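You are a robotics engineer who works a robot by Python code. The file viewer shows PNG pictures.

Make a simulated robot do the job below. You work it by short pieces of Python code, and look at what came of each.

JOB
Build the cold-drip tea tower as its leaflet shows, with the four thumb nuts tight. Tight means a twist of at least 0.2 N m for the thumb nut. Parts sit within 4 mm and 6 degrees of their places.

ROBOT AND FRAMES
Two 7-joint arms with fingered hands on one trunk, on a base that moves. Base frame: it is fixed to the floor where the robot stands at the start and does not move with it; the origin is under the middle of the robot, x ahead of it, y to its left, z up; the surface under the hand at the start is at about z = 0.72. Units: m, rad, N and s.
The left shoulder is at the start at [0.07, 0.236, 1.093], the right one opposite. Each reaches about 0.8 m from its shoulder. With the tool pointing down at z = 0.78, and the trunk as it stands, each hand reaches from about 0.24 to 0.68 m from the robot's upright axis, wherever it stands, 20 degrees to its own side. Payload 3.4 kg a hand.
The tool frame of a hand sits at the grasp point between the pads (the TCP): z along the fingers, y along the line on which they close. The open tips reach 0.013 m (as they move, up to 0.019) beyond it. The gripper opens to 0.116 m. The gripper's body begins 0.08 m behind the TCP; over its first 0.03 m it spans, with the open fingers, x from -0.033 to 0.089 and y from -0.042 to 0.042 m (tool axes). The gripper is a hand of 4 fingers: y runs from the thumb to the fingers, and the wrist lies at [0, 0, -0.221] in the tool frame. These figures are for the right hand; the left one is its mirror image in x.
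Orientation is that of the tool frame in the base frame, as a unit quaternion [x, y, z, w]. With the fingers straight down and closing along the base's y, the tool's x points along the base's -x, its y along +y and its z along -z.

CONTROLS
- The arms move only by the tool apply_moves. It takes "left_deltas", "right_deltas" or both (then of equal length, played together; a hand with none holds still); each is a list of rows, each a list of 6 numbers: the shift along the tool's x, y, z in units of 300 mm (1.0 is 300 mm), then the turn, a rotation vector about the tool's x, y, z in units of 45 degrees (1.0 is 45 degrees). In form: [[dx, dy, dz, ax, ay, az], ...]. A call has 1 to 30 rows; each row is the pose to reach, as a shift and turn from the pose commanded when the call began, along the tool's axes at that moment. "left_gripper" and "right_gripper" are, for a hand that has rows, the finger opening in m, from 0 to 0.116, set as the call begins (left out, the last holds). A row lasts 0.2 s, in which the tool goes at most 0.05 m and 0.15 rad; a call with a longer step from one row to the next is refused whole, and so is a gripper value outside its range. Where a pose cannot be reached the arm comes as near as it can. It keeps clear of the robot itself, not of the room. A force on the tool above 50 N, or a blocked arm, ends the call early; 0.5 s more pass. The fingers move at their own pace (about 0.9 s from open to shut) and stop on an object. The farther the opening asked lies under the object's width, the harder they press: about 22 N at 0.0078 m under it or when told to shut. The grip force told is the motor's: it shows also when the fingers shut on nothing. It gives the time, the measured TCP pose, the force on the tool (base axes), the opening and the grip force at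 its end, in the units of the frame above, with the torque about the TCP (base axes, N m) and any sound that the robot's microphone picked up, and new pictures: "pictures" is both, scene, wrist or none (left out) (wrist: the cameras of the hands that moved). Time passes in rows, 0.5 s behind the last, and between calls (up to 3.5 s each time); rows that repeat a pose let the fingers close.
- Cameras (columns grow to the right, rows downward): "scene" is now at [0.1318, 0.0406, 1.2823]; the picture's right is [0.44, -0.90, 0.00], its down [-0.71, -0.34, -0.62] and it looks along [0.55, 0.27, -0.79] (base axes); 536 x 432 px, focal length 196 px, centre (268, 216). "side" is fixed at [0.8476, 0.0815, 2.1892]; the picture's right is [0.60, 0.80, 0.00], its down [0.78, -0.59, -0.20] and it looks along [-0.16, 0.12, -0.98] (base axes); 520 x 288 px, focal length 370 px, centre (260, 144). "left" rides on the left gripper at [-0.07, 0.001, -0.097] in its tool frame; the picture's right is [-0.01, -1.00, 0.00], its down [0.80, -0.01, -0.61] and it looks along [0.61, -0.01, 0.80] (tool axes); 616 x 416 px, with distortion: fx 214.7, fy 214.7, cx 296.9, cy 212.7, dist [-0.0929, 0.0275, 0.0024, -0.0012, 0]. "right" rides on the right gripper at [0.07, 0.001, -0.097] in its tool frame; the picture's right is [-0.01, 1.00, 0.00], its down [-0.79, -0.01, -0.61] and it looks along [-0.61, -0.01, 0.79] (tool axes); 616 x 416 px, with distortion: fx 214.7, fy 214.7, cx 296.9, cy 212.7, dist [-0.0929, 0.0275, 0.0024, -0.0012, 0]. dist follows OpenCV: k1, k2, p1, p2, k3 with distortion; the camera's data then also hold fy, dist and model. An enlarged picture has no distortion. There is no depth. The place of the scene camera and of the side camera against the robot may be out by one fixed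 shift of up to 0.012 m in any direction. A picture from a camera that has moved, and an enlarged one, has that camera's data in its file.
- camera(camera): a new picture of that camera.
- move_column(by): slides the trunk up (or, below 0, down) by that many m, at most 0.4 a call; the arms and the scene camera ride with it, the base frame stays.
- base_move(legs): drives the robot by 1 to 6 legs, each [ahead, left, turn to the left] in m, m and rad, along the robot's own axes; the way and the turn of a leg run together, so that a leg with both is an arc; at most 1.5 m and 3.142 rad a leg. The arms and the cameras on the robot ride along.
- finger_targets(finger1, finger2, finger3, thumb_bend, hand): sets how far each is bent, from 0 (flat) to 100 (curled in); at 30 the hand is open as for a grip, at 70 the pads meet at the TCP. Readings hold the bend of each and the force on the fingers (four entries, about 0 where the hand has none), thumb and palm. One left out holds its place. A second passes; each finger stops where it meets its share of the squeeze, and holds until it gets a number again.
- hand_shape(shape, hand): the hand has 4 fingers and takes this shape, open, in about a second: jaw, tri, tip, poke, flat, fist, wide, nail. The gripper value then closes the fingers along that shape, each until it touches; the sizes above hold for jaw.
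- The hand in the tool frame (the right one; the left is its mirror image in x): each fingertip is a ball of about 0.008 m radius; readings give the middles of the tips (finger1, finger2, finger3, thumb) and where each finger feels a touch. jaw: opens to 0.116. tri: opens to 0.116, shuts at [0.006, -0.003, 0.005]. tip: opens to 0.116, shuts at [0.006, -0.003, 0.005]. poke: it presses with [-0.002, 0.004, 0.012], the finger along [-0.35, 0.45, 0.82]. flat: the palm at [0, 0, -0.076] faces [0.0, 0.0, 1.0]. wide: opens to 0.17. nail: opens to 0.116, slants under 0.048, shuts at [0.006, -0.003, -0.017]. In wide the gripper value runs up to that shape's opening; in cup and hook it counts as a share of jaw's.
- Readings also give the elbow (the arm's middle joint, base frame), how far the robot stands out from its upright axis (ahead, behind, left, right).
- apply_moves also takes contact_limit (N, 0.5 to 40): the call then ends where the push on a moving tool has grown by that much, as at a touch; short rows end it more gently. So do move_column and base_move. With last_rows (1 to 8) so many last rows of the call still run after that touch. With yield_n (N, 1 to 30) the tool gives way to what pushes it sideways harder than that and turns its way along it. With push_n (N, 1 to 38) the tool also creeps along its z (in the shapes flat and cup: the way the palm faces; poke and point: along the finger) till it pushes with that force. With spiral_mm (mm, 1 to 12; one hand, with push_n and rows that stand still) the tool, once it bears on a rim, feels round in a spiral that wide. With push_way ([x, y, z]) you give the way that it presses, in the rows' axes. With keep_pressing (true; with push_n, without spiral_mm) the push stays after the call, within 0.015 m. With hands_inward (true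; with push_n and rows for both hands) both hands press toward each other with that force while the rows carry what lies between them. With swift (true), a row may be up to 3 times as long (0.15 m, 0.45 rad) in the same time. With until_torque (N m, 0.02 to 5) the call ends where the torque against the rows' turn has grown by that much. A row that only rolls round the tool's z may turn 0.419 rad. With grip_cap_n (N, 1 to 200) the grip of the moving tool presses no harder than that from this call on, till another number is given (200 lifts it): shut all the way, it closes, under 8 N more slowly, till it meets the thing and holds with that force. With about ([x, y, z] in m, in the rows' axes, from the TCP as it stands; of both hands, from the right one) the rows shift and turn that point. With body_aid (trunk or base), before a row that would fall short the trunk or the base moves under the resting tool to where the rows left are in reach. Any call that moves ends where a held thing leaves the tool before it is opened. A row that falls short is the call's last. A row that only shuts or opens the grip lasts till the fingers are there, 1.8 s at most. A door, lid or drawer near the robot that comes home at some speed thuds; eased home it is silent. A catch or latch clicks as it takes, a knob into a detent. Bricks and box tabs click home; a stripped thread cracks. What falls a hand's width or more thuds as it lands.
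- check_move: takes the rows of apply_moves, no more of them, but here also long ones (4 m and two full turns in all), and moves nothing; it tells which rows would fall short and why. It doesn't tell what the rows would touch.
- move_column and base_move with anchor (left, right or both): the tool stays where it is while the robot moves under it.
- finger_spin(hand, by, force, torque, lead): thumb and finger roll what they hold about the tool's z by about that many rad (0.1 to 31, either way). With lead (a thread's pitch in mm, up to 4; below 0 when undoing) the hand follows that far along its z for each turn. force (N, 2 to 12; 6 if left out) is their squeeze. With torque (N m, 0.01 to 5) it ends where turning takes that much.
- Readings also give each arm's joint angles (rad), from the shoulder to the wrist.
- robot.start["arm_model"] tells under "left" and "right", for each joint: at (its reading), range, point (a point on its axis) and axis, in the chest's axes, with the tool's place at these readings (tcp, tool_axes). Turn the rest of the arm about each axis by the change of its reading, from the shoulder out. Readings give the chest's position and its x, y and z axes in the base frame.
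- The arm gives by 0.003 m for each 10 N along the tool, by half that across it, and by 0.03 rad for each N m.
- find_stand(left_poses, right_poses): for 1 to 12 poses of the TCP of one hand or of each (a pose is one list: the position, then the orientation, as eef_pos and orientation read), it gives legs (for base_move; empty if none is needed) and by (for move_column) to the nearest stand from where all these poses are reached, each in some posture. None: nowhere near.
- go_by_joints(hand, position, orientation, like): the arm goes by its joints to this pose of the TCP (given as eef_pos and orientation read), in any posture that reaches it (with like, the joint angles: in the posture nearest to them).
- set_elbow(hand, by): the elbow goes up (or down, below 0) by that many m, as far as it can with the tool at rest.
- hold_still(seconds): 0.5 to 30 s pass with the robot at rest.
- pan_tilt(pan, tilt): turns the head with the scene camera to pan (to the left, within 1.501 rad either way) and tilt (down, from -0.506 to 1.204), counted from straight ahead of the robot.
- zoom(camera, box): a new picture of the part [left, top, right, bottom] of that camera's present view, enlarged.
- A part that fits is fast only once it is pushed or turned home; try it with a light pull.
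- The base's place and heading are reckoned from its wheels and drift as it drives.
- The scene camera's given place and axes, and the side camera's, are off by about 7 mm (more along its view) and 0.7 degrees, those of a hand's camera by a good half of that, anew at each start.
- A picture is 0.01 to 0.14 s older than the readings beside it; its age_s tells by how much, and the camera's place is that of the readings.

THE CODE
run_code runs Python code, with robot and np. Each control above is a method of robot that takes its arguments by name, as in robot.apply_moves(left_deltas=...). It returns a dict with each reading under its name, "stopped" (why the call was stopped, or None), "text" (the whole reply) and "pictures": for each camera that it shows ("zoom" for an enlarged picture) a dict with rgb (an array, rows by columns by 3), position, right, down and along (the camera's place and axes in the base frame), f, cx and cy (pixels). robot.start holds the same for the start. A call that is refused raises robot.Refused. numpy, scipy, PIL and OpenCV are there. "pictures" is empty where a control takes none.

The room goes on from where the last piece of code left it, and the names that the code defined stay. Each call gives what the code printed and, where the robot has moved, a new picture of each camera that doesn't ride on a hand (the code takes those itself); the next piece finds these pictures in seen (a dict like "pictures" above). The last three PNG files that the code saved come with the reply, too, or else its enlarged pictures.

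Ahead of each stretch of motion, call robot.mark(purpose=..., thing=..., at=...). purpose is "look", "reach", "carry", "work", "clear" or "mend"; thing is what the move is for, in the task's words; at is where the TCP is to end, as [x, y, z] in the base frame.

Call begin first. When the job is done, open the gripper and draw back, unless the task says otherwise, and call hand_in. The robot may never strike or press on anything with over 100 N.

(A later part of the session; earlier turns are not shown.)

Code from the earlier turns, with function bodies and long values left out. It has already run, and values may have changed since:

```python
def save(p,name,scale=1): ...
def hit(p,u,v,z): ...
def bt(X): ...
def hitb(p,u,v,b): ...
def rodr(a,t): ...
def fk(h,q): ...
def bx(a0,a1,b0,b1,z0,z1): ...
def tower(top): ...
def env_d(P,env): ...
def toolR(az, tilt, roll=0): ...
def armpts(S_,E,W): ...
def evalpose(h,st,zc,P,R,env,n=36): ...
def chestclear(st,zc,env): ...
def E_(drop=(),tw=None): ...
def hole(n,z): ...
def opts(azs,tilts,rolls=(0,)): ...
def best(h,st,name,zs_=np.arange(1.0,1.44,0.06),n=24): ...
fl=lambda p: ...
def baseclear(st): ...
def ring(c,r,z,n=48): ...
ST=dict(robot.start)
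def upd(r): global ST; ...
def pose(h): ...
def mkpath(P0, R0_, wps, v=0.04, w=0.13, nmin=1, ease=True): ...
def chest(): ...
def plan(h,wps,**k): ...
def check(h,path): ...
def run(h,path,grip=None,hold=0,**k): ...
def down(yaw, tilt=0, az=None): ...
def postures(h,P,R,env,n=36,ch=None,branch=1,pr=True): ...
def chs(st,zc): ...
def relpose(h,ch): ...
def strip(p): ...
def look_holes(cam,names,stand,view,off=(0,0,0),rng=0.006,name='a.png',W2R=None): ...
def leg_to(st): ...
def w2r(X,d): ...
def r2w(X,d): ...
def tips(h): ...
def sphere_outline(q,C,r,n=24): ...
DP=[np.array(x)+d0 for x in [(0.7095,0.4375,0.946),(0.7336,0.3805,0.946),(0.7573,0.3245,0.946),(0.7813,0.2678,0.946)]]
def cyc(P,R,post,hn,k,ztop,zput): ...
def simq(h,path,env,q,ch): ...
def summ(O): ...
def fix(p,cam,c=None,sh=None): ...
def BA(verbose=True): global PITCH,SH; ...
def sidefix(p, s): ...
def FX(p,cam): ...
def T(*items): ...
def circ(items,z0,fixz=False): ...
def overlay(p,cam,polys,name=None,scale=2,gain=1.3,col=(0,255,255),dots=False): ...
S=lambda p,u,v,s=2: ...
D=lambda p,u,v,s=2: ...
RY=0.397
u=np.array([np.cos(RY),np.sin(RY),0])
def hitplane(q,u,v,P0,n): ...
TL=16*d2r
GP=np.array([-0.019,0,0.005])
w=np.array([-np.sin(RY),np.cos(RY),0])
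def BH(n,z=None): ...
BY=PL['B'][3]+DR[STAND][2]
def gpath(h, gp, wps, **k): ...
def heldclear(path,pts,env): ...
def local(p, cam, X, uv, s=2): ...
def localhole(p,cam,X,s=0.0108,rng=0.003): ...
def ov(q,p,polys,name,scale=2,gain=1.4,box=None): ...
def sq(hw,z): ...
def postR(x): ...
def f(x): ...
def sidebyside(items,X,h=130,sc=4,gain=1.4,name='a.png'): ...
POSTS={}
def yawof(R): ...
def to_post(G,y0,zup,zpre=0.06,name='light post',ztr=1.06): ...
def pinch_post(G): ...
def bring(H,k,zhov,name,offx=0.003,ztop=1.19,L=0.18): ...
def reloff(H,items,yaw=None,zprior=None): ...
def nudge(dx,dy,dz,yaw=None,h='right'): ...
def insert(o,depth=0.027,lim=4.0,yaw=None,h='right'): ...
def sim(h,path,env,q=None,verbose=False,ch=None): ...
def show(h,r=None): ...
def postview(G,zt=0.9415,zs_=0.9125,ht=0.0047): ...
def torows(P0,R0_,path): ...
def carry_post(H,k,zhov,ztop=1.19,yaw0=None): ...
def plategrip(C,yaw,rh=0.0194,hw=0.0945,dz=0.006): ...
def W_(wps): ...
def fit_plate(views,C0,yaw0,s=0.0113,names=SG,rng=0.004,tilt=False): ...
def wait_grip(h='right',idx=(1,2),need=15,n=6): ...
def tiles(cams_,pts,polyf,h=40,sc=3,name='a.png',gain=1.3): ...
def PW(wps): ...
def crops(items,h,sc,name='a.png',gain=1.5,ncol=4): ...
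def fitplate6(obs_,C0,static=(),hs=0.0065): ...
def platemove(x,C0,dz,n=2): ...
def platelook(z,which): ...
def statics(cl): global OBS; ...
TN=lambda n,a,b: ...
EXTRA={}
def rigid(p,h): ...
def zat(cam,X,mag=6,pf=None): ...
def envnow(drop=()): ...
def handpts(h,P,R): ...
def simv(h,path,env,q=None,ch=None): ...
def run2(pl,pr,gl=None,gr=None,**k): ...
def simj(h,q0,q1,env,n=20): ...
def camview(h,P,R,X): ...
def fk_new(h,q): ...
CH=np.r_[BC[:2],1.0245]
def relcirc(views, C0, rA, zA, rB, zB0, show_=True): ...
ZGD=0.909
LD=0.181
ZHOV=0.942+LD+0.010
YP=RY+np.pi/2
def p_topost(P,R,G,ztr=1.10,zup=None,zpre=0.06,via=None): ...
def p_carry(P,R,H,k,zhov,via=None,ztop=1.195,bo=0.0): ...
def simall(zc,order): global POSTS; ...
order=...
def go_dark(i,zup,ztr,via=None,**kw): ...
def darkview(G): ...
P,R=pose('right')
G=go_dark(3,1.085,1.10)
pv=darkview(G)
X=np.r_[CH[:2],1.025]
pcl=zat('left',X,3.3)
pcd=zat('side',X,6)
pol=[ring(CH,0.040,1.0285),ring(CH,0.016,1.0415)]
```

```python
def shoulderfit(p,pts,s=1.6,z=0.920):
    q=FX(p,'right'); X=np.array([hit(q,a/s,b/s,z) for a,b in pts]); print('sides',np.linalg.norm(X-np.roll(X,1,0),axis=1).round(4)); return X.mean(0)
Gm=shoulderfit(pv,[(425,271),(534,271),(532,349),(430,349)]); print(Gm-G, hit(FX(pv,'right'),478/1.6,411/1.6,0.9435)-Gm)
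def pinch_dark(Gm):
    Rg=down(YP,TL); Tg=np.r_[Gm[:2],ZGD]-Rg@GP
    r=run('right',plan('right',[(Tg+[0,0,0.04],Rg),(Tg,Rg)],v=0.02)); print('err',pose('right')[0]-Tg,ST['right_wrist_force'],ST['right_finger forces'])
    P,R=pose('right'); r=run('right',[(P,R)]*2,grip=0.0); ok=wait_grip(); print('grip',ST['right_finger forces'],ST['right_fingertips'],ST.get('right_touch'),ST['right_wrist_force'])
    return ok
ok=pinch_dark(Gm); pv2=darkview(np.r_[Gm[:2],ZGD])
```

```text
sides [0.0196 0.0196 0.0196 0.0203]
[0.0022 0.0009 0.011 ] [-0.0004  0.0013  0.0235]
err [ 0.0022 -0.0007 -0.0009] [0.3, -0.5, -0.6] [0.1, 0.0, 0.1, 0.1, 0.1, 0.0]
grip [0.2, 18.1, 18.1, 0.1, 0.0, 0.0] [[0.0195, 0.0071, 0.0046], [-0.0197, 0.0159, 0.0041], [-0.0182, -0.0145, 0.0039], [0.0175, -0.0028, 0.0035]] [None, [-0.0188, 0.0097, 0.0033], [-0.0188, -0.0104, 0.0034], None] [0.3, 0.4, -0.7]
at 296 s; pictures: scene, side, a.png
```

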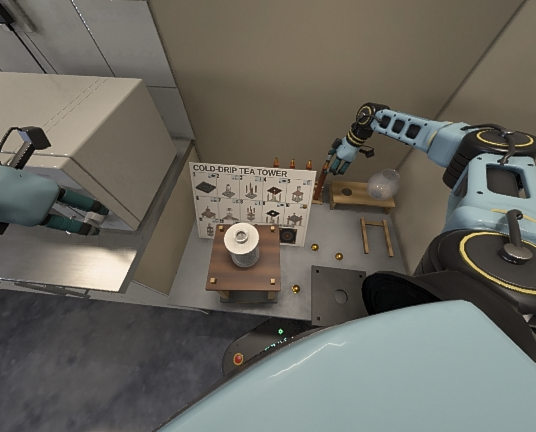

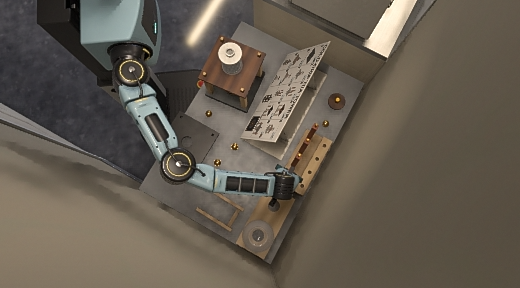

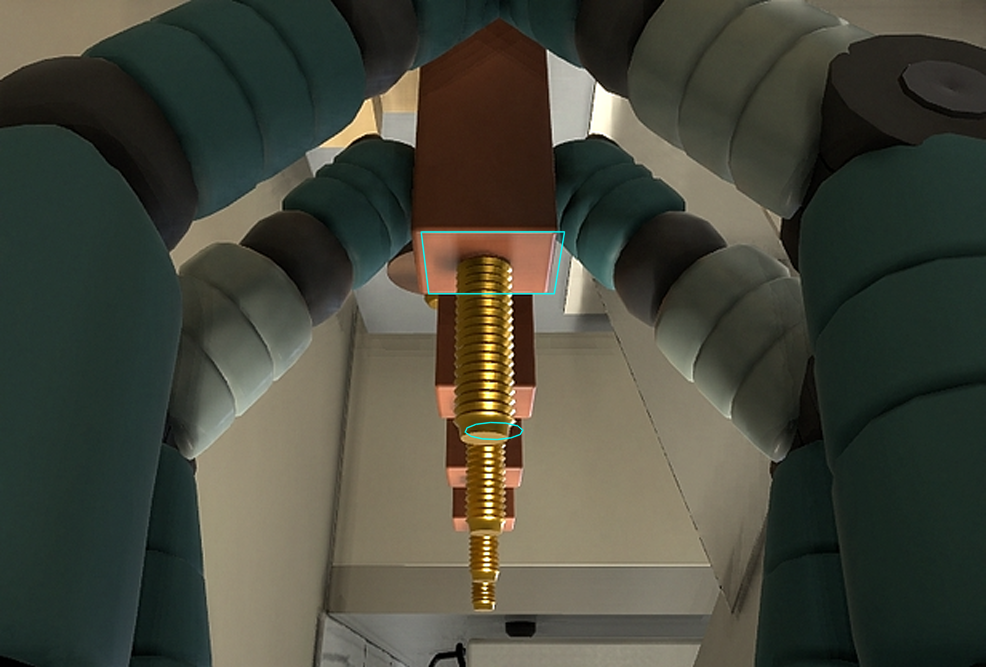

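```python
def bring_dark(n,k,via,bo,off=(0,0,0),zhov=ZHOV+0.004):
    P,R=pose('right'); H=BH(n)+np.array(off); pth=p_carry(P,R,H,k,zhov,via,bo=bo)
    v,q=simv('right',pth,envnow(['dark'])); pts=np.array([GP+R.T@np.array([0,0,-z]) for z in np.linspace(0,LD+0.004,10)])
    hc=heldclear(pth[4:-2],pts,envnow(['dark'])); c=check('right',pth); print(len(pth),hc,c)
    if 'every row' in c and v[0]>0.03 and v[1]>0.015 and min(x_ for k_,x_ in hc.items() if k_!='table')>0.018:
        robot.mark(purpose='carry',thing='dark post',at=[float(x_) for x_ in pth[-1][0]-[0,0,0.03]])
        r=run('right',pth); show('right'); print('err',pose('right')[0]-pth[-1][0]); return True
def footview(n,cs=('right','left','scene'),z=0.948,h=110):
    X=BH(n,z); it=[(zat(c,X,{'right':5,'left':6,'scene':6,'side':6}[c]),c) for c in cs]
    return it,sidebyside(it,X,h=h*2,sc=2.2 if len(cs)<3 else 1.9,gain=1.5)
if bring_dark('fl',1,bt([0.54,0.235,0]),0.12):
    it,px=footview('fl')
```

```text
right MIN arm 0.072 hand 0.066 jointmargin 0.17 | end 25 [ 1.82  0.54 -1.38  2.29 -1.39  1.46  2.31] E [ 0.58 -0.08  1.31] arm 0.250 rightwall0 hand 0.113 chamberT9 err 0.000 self 0.082
26 {'leaflet': 0.024, 'stand': 0.068, 'tower': 0.067, 'post_fl': 0.05, 'post_bl': 0.063, 'chamberT': 0.037} every row is in reach
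right t=302.2 stop: None | P [0.2516 0.3445 1.1363] tb [0.3723 0.2083 1.1363] z [-0.136  0.238 -0.962] yaw 2.080 F [0.2, -0.3, -0.4] T [0.0, -0.01, 0.02] gap 0.0026 ff [0.0, 18.3, 18.4, 0.1, 0.1, 0.1] q [ 1.83  0.54 -1.38  2.31 -1.38  1.45  2.32] elbow [ 0.58 -0.08  1.31] chestz 1.2452 []
err [-0.0022 -0.0024 -0.0003]
at 302 s; pictures: scene, side, a.png
```

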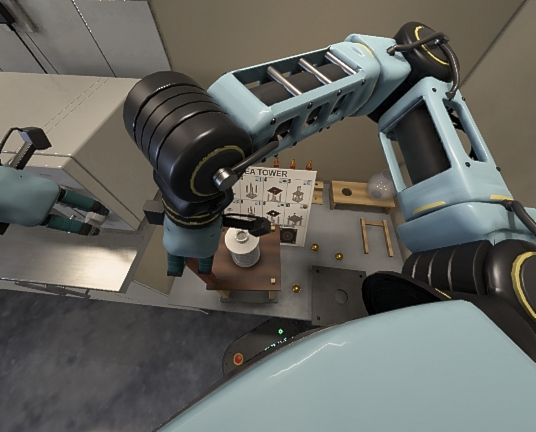

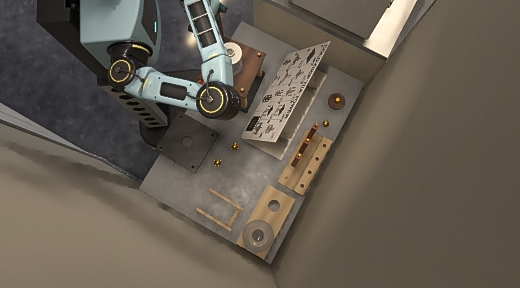

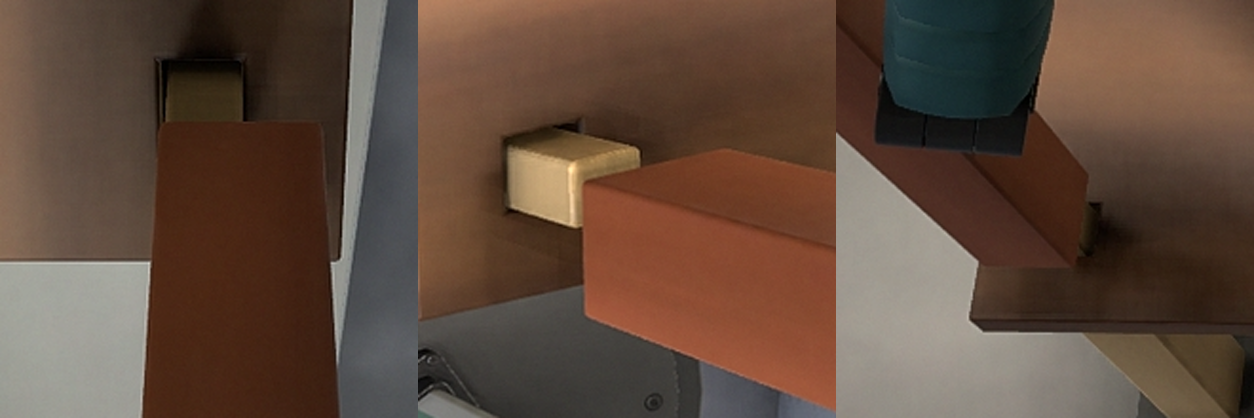

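```python
ht=0.0047; hp=0.0098
H=BH('fl',0.942); (pR,_),(pL,_),(pS,_)=it
o=reloff(H,[(pR,'right',(204,58),(0,-0.0057,-0.0175),(241,122),(0,-hp,0)),
 (pL,'left',(572,167),(ht,ht,0),(585,182),(hp,hp,0)),(pL,'left',(576,227),(-ht,ht,0),(586,315),(-hp,hp,0)),(pL,'left',(640,147),(ht,-ht,0),(727,149),(hp,-hp,0)),
 (pS,'scene',(1101,203),(0.0057,-0.0057,-0.0175),(1088,176),(hp,-hp,0)),(pS,'scene',(1101,203),(0.0057,-0.0057,-0.0175),(1077,266),(-hp,-hp,0))])
```

```text
offset (plate axes) [-0.0047 -0.      0.0122] res [ 0.1 -2.6 -3.3  3.8  1.2  2.8  0.1 -1.1  1.8 -6.  -1.5 -2.1]
at 302 s; pictures: none, as the robot has not moved
```

```python
nudge(0.0047,0.0,-0.009)
it,px=footview('fl',z=0.942)
```

```text
moved [ 0.0039 -0.0001 -0.0092] rot [0. 0. 0.] F [0.3, 1.0, -0.2]
at 303 s; pictures: scene, side, a.png
```

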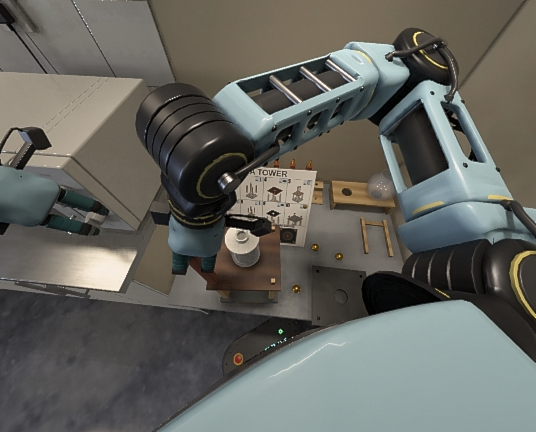

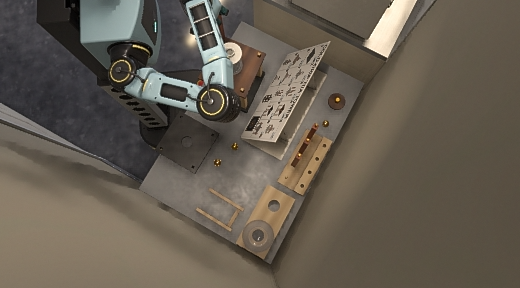

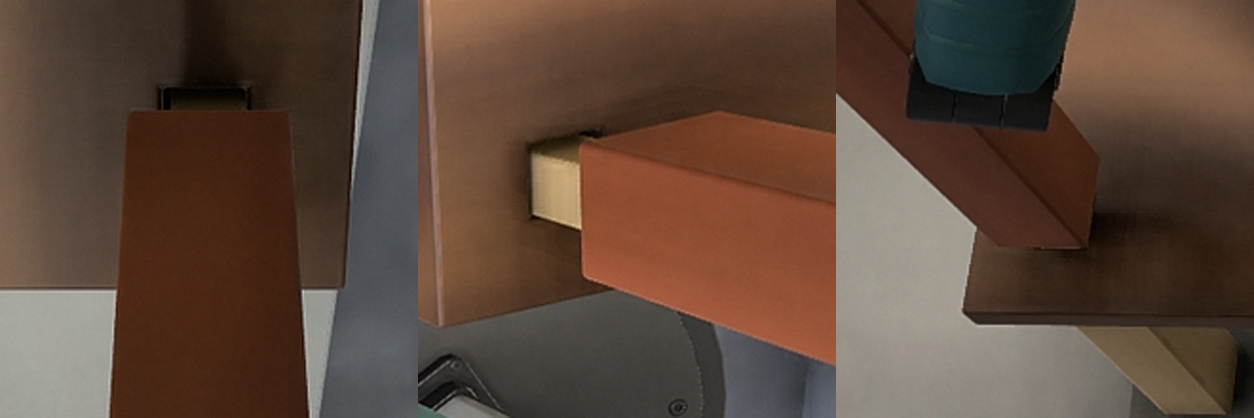

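```python
hp=0.010
(pR,_),(pL,_),(pS,_)=it
o=reloff(H,[(pR,'right',(208.5,86),(0,-0.0057,-0.0175),(209,111),(0,-hp,0)),
 (pL,'left',(596,178),(ht,ht,0),(583,142),(hp,hp,0)),(pL,'left',(600,238),(-ht,ht,0),(584,276),(-hp,hp,0)),(pL,'left',(664,158),(ht,-ht,0),(718,112),(hp,-hp,0))])
if np.abs(o[:2]).max()<0.0015:
    insert(o,depth=0.028,lim=4.0); it,px=footview('fl',z=0.93)
```

```text
offset (plate axes) [ 0.0007 -0.001   0.0035] res [-5.3 -1.9 -5.7  5.2 -0.5  4.4  5.2 -3.1]
stopped in row 8 (right hand): the force on the tool changed by as much as was asked; the commanded pose now lies on the row's line, as far along as the tool got | P [0.2544 0.3493 1.1064] moved [-0.0007  0.003  -0.0207] F [0.2, 0.0, 1.6] [0.0, 20.9, 20.7, 0.0, 0.0, 0.0]
at 305 s; pictures: scene, side, a.png
```

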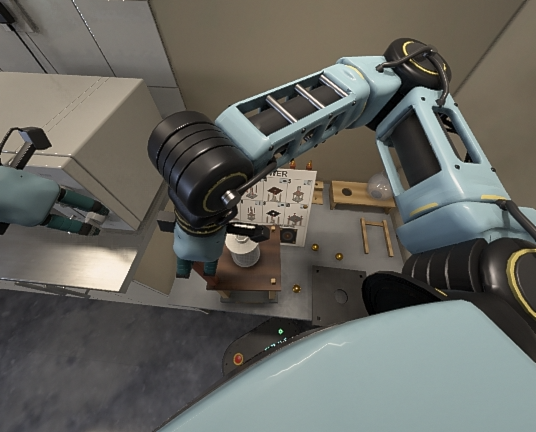

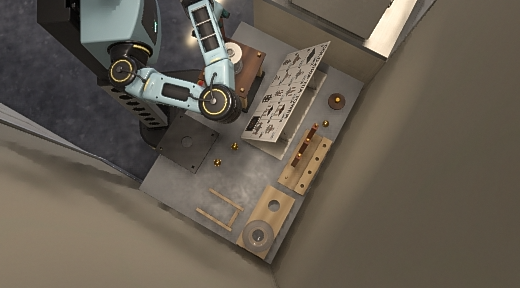

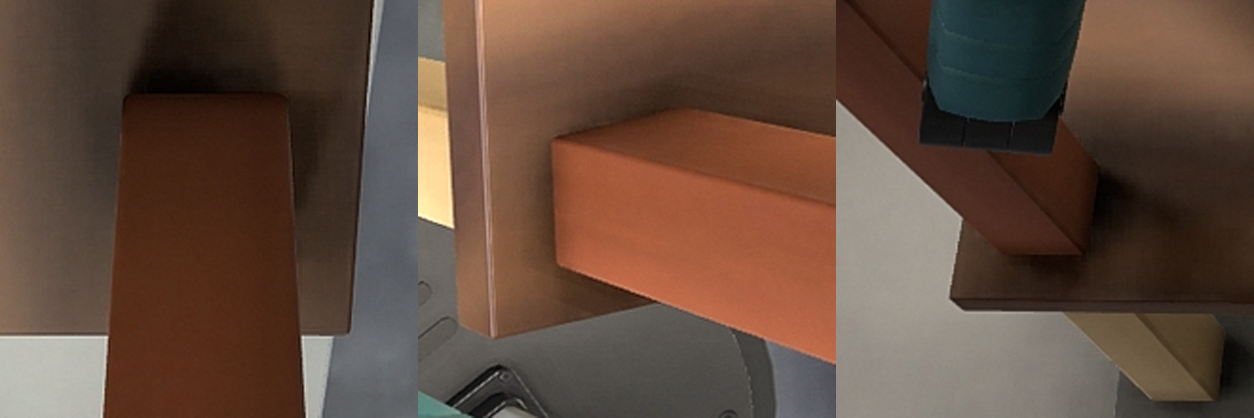

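```python
POSTS['fl']=1.14
for i in range(4): DP[i]=np.array(DP[i],float); DP[i][:2]+=[0.0022,0.0009]
def leave(name='dark post'):
    P,R=pose('right'); robot.mark(purpose='clear',thing=name,at=[float(P[0]),float(P[1]),float(P[2])+0.06])
leave()
G=go_dark(2,1.175,1.13)
pv=darkview(G)
pcl=zat('left',BH('fl',1.05),1.8); save(pcl,'b.png',1.5)
```

```text
right MIN arm 0.071 hand 0.023 jointmargin 0.18 | end 20 [ 1.35  1.2  -1.46  1.18 -1.37  1.29  0.57] E [ 0.56 -0.25  1.22] arm 0.071 backwall11 hand 0.040 leaflet8 err 0.000 self 0.167
21 every row is in reach
right t=310.9 stop: None | P [0.77   0.3042 0.9707] tb [ 0.8267 -0.0445  0.9707] z [-0.107  0.251 -0.962] yaw 1.976 F [0.7, 0.3, -0.5] T [0.0, 0.03, -0.01] gap 0.0299 ff [0.1, 0.0, 0.0, 0.0, 0.0, 0.1] q [ 1.28  1.19 -1.37  1.18 -1.41  1.31  0.56] elbow [ 0.55 -0.25  1.22] chestz 1.2496 []
err [ 0.0011 -0.0001  0.0021]
at 311 s; pictures: scene, side, a.png, b.png
```

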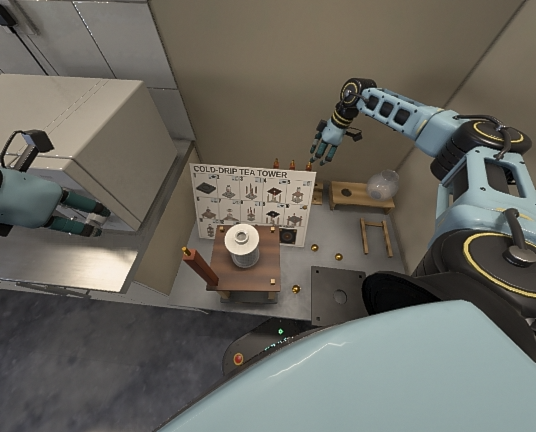

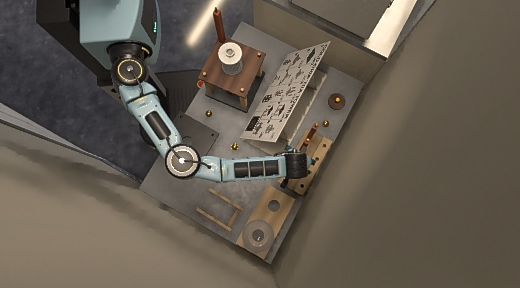

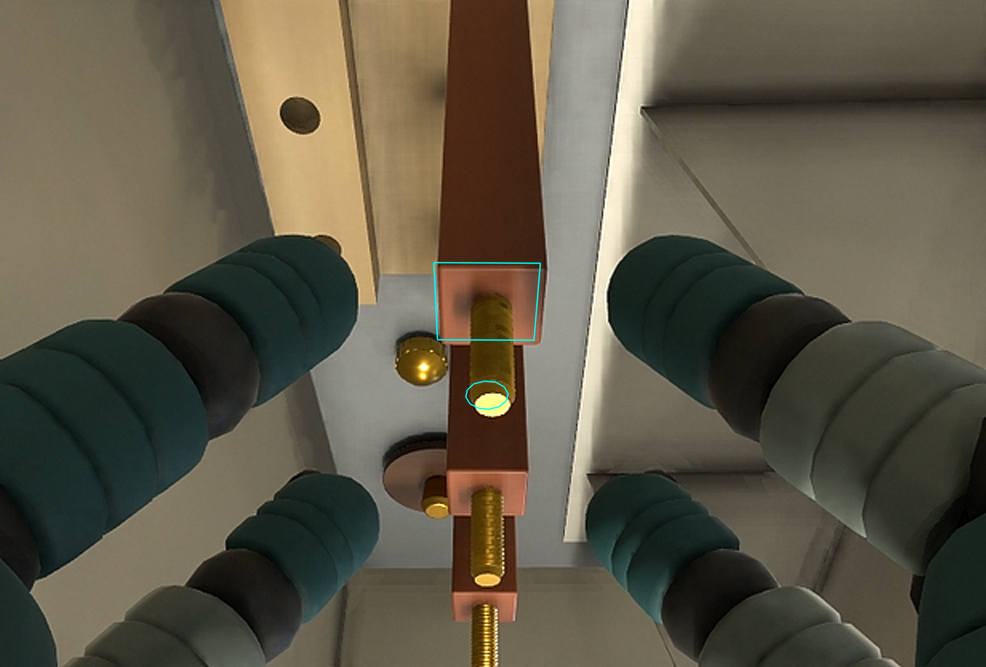

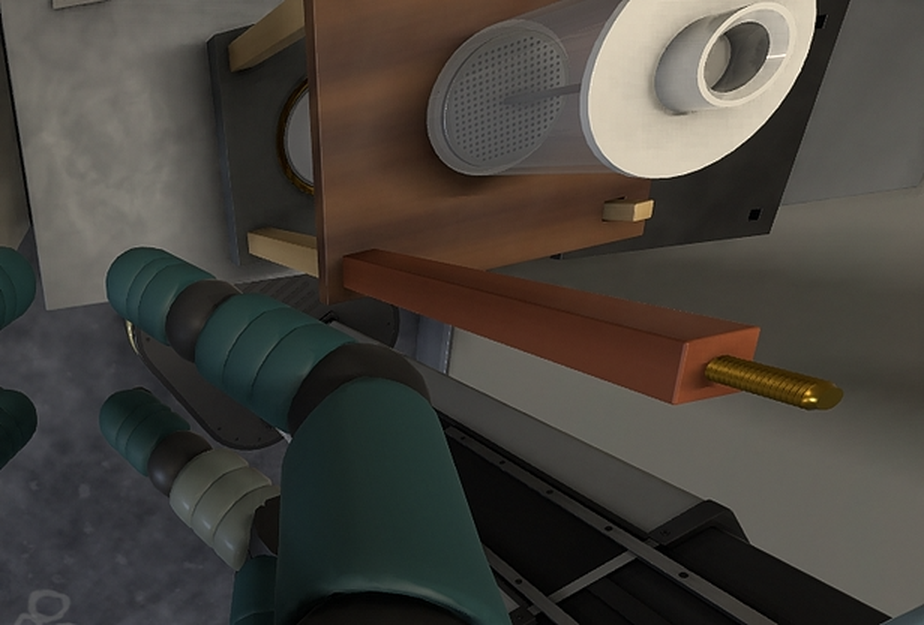

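```python
Gm=shoulderfit(pv,[(438,265),(546,265),(541,344),(440,344)]); print(Gm-G)
if pinch_dark(Gm) and bring_dark('bl',1,None,0.10,off=(0.001,0.001,0),zhov=ZHOV+0.001):
    it,px=footview('bl',z=0.945)
```

```text
sides [0.0201 0.0197 0.02   0.0204]
[-0.0012  0.0004  0.011 ]
err [ 0.0007  0.0001 -0.0002] [-0.3, -0.5, -1.5] [0.0, 0.0, 0.0, 0.0, 0.0, 0.1]
grip [0.0, 19.4, 19.5, 0.0, 0.1, 0.0] [[0.0185, 0.0064, 0.0034], [-0.0194, 0.0135, 0.0035], [-0.0189, -0.0156, 0.0038], [0.019, -0.0037, 0.0034]] [None, [-0.0193, 0.009, 0.0039], [-0.0186, -0.0103, 0.0043], None] [0.0, -0.8, -1.3]
right MIN arm 0.073 hand 0.031 jointmargin 0.21 | end 20 [ 1.66  0.75 -1.36  2.   -1.45  1.52  1.79] E [ 0.59 -0.13  1.28] arm 0.205 post_fl11 hand 0.089 post_fl8 err 0.000 self 0.132
21 {'leaflet': 0.025, 'tower': 0.064, 'post_bl': 0.047, 'chamberT': 0.049} every row is in reach
right t=319.8 stop: None | P [0.3875 0.4206 1.132 ] tb [0.5276 0.2208 1.132 ] z [-0.13   0.239 -0.962] yaw 2.072 F [-0.4, 0.3, -0.8] T [0.0, 0.0, 0.0] gap 0.0044 ff [0.0, 19.5, 19.5, 0.0, 0.0, 0.0] q [ 1.68  0.75 -1.38  2.   -1.45  1.51  1.79] elbow [ 0.59 -0.13  1.28] chestz 1.2485 []
err [ 0.0017 -0.0003 -0.0016]
at 320 s; pictures: scene, side, a.png
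```

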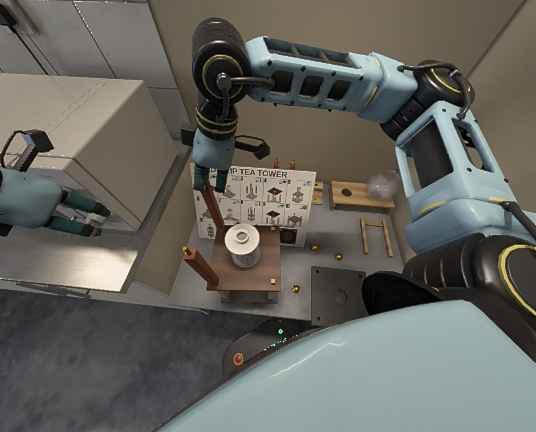

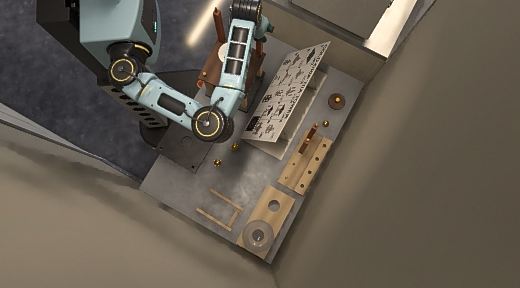

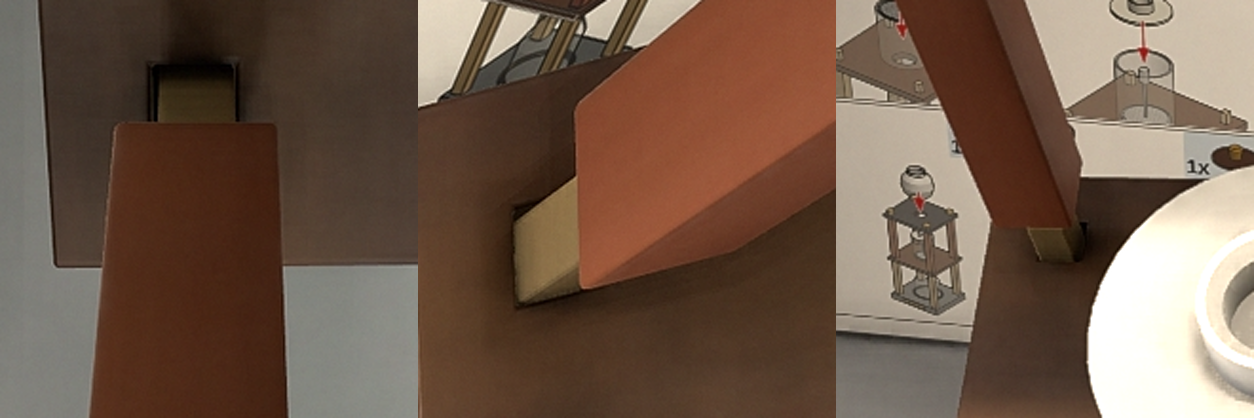

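```python
H=BH('bl',0.942); (pR,_),(pL,_),(pS,_)=it; zb=-0.0175
o=reloff(H,[(pR,'right',(196,63),(0,-0.0060,zb),(196,124),(0,-hp,0)),
 (pL,'left',(515,221),(ht,ht,zb),(577,103),(hp,hp,0)),(pL,'left',(517,302),(-ht,ht,zb),(581,289),(-hp,hp,0)),
 (pS,'scene',(1040,261),(-ht,ht,zb),(993,226),(-hp,hp,0)),(pS,'scene',(1074,261),(-ht,-ht,zb),(1072,227),(-hp,-hp,0))])
if np.abs(o[:2]).max()<0.002 and o[2]>0.003:
    insert(o,depth=0.033,lim=4.0); it,px=footview('bl',z=0.93)
```

```text
offset (plate axes) [0.0002 0.0004 0.0102] res [ 0.5 -1.   0.1 -3.4 -0.2  2.1 -0.9  1.5 -1.9  0.9]
stopped in row 9 (right hand): the force on the tool changed by as much as was asked; the commanded pose now lies on the row's line, as far along as the tool got | P [0.3879 0.4215 1.1065] moved [ 0.0004  0.0009 -0.0255] F [-0.1, -0.8, 0.5] [0.0, 19.9, 19.8, 0.0, 0.0, 0.0]
at 322 s; pictures: scene, side, a.png
```

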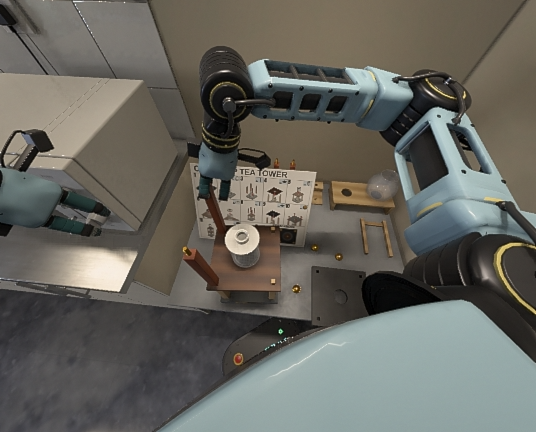

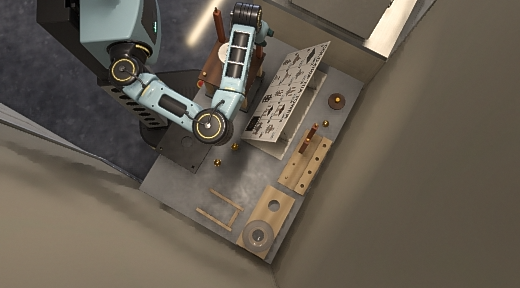

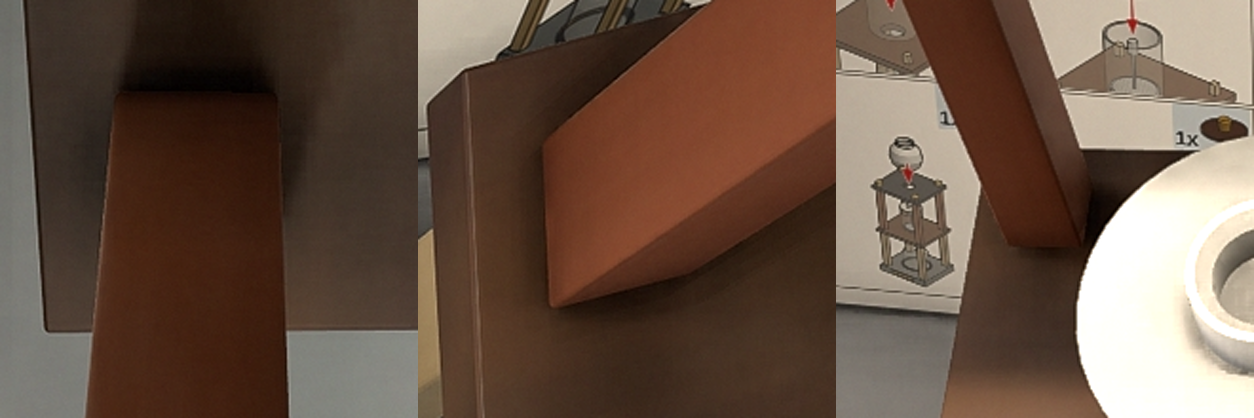

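```python
POSTS['bl']=1.14
for i in range(4): DP[i][:2]+=[-0.0006,0.0002]
leave()
G=go_dark(1,1.175,1.13)
pv=darkview(G)
```

```text
right MIN arm 0.069 hand 0.022 jointmargin 0.35 | end 16 [ 1.34  1.05 -1.44  1.13 -1.43  1.29  0.67] E [ 0.57 -0.21  1.22] arm 0.069 backwall11 hand 0.036 leaflet10 err 0.000 self 0.156
17 every row is in reach
right t=327.0 stop: None | P [0.7459 0.361  0.9679] tb [0.8285 0.0172 0.9679] z [-0.105  0.257 -0.961] yaw 1.974 F [0.5, -0.4, -1.1] T [0.01, 0.04, -0.05] gap 0.0299 ff [0.1, 0.0, 0.0, 0.0, 0.0, 0.0] q [ 1.33  1.05 -1.41  1.14 -1.44  1.29  0.67] elbow [ 0.57 -0.21  1.21] chestz 1.2471 []
err [ 0.0012 -0.0006 -0.0007]
at 327 s; pictures: scene, side, a.png
```

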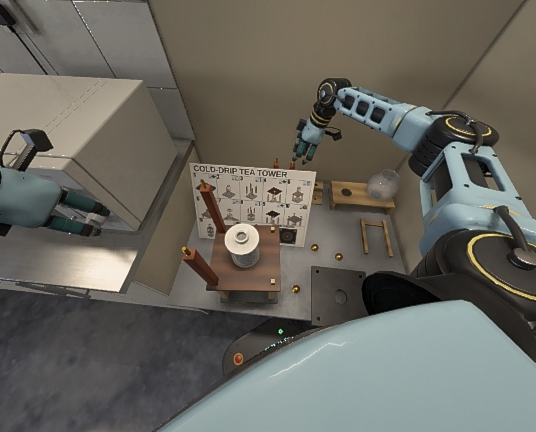

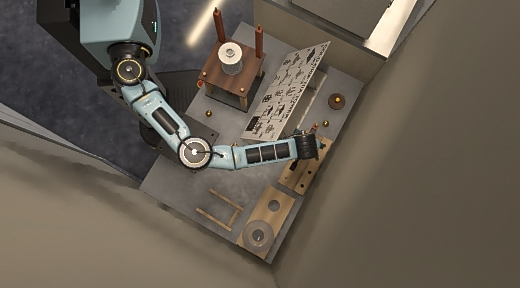

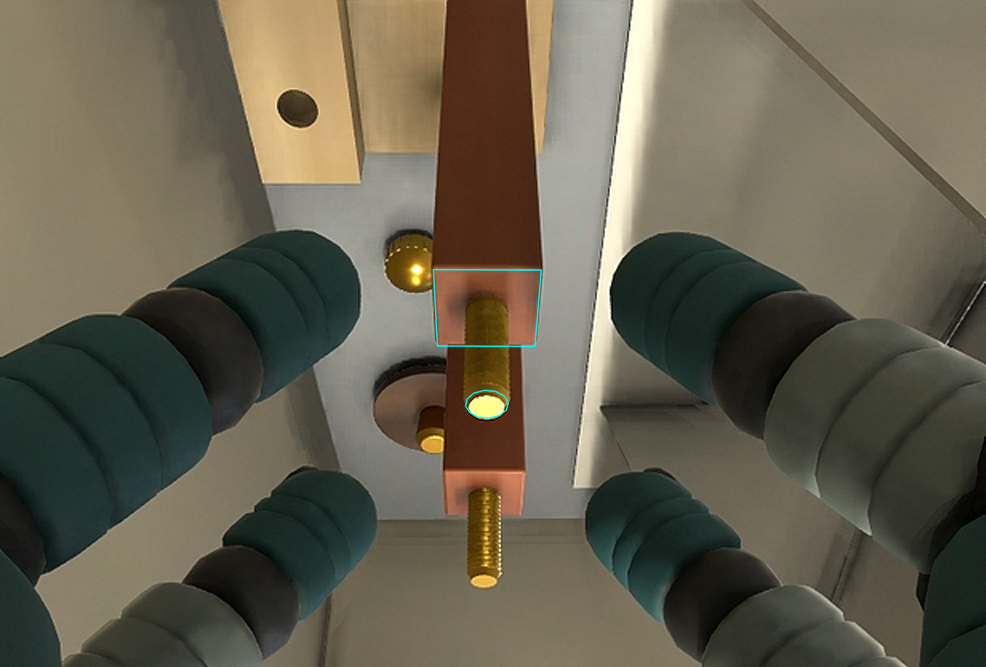

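```python
ND=np.array([0.7066,0.527,0.735]); BL=np.array([0.660,0.6225,0.745])
KEEP={'nutD1':zat('right',ND,6),'blid1':zat('right',BL,6)}
save(KEEP['nutD1'],'b.png',1.5); save(KEEP['blid1'],'c.png',1.5)
Gm=shoulderfit(pv,[(432,267),(543,267),(538,346),(435,346)]); print(Gm-G)
if pinch_dark(Gm) and bring_dark('fr',2,bt([0.52,0.07,0]),0.02,off=(0.001,0.001,0),zhov=ZHOV+0.001):
    it,px=footview('fr',z=0.945)
```

```text
sides [0.02   0.0199 0.02   0.0205]
[ 0.0001 -0.0004  0.011 ]
err [-0.0016  0.0032  0.0007] [-0.2, 0.2, 0.2] [0.0, 0.0, 0.0, 0.0, 0.0, 0.1]
grip [0.0, 19.6, 19.6, 0.1, 0.1, 0.1] [[0.0192, 0.0074, 0.0042], [-0.0189, 0.016, 0.0037], [-0.019, -0.0141, 0.0037], [0.0187, -0.0007, 0.0041]] [None, [-0.0195, 0.0111, 0.004], [-0.0185, -0.0088, 0.0032], None] [0.3, -0.9, -0.7]
right MIN arm 0.070 hand 0.033 jointmargin 0.09 | end 23 [ 1.61  0.95 -1.22  2.38 -1.01  1.7   0.47] E [ 0.58 -0.18  1.26] arm 0.184 rightwall5 hand 0.086 post_fl7 err 0.000 self 0.117
24 {'leaflet': 0.024, 'tower': 0.063, 'post_fr': 0.045, 'post_br': 0.065, 'chamberT': 0.042} every row is in reach
right t=337.0 stop: None | P [0.3353 0.2413 1.1354] tb [0.4054 0.0796 1.1354] z [-0.241 -0.135 -0.961] yaw -2.631 F [-0.2, 0.3, -1.2] T [0.02, 0.01, 0.0] gap 0.0022 ff [0.0, 19.3, 19.3, 0.0, 0.1, 0.0] q [ 1.62  0.95 -1.23  2.39 -1.01  1.69  0.47] elbow [ 0.58 -0.19  1.27] chestz 1.2489 []
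err [-0.     -0.0023  0.0018]
at 337 s; pictures: scene, side, b.png, c.png, a.png
```

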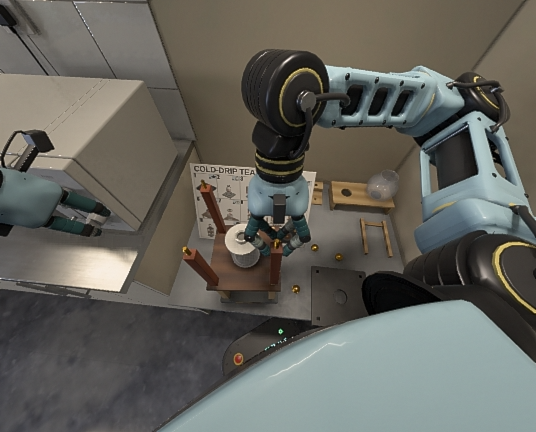

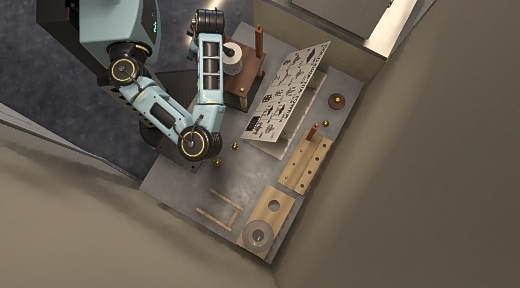

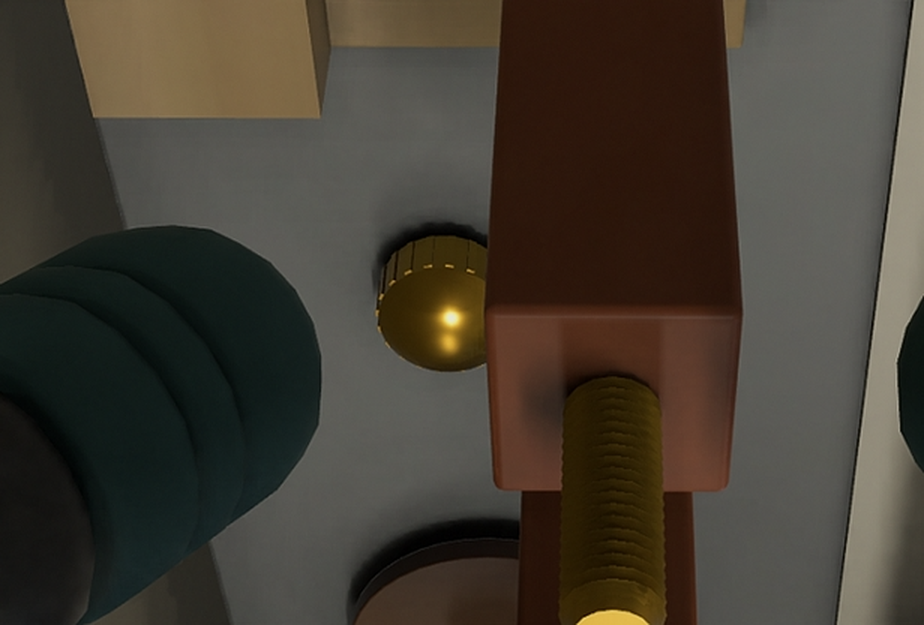

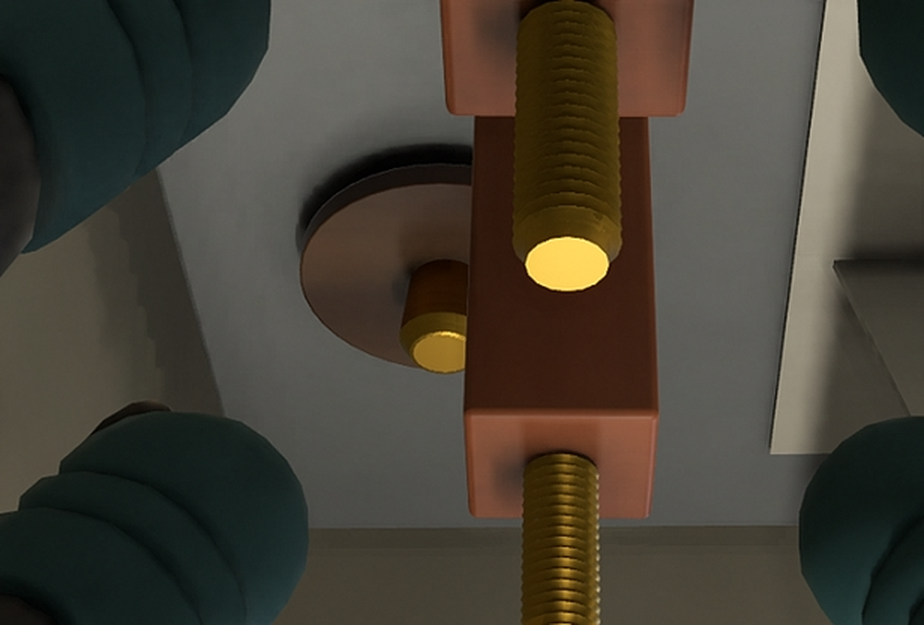

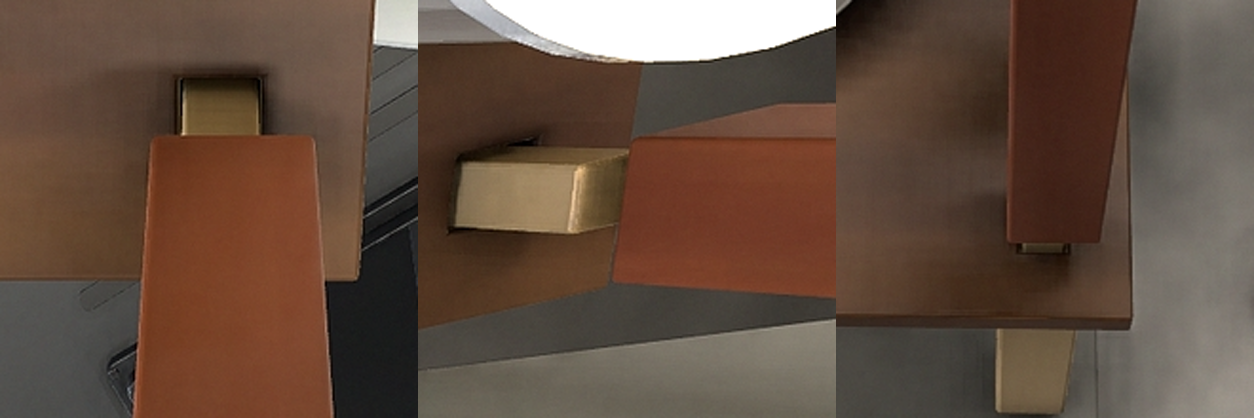

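```python
H=BH('fr',0.942); (pR,_),(pL,_),(pS,_)=it
o=reloff(H,[(pR,'right',(220.5,76),(0.0056,0,zb),(233,136),(hp,0,0)),
 (pL,'left',(577,164),(ht,ht,0),(633,138),(hp,hp,0)),(pL,'left',(572,234),(-ht,ht,0),(613,282),(-hp,hp,0)),
 (pS,'scene',(1043,254),(-0.0053,0,zb),(1054,242),(-hp,0,0))])
if np.abs(o[:2]).max()<0.003 and o[2]>0.008:
    insert(o,depth=0.037,lim=4.0); it,px=footview('fr',z=0.93)
```

```text
offset (plate axes) [-0.0002 -0.0015  0.011 ] res [-1.1 -3.3  0.1 -2.4  1.9  4.  -0.9  4.6]
stopped in row 10 (right hand): the force on the tool changed by as much as was asked; the commanded pose now lies on the row's line, as far along as the tool got | P [0.3361 0.2445 1.1075] moved [ 0.0008  0.0032 -0.0279] F [0.5, -0.6, -0.4] [0.1, 21.5, 21.3, 0.1, 0.1, 0.1]
at 340 s; pictures: scene, side, a.png
```

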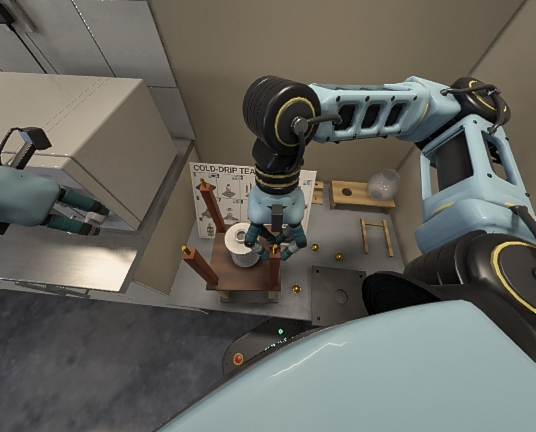

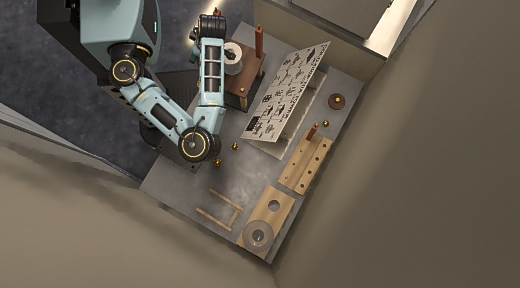

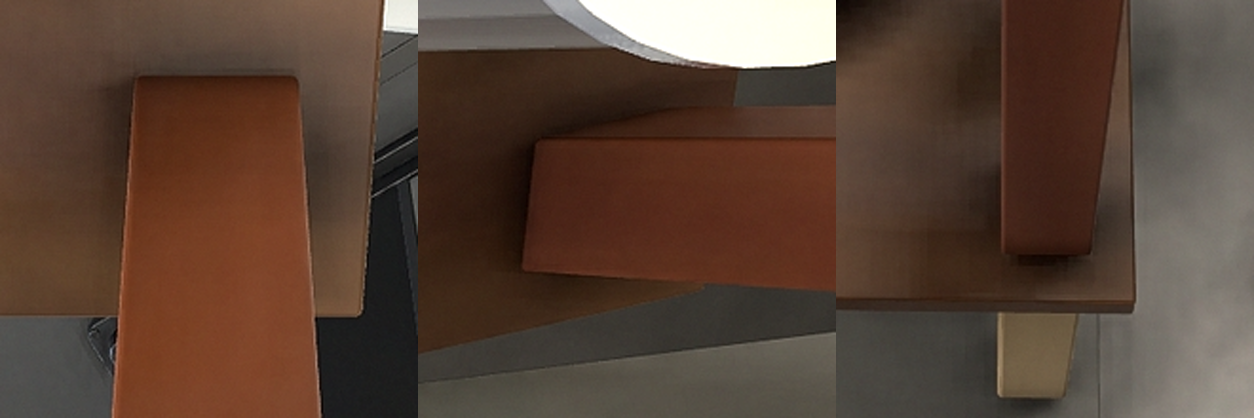

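```python
POSTS['fr']=1.14
leave()
G=go_dark(0,1.175,1.13,via=bt([0.53,0.09,0]))
pv=darkview(G)
KEEP['nutD2']=zat('right',ND,6); KEEP['blid2']=zat('right',BL,6)
save(KEEP['nutD2'],'b.png',1.5); save(KEEP['blid2'],'c.png',1.5)
```

```text
right MIN arm 0.067 hand 0.025 jointmargin 0.11 | end 21 [ 1.39  0.88 -1.48  1.03 -1.44  1.28  0.74] E [ 0.59 -0.16  1.21] arm 0.067 backwall11 hand 0.038 leaflet10 err 0.000 self 0.142
22 every row is in reach
right t=345.1 stop: None | P [0.7188 0.4171 0.9681] tb [0.8272 0.0795 0.9681] z [-0.11   0.249 -0.962] yaw 1.968 F [0.9, -0.1, -0.6] T [-0.01, 0.01, 0.03] gap 0.0319 ff [0.1, 0.0, 0.1, 0.0, 0.1, 0.0] q [ 1.38  0.88 -1.45  1.04 -1.46  1.29  0.74] elbow [ 0.58 -0.17  1.21] chestz 1.2457 []
err [-0.0017 -0.002  -0.0005]
at 345 s; pictures: scene, side, a.png, b.png, c.png
```

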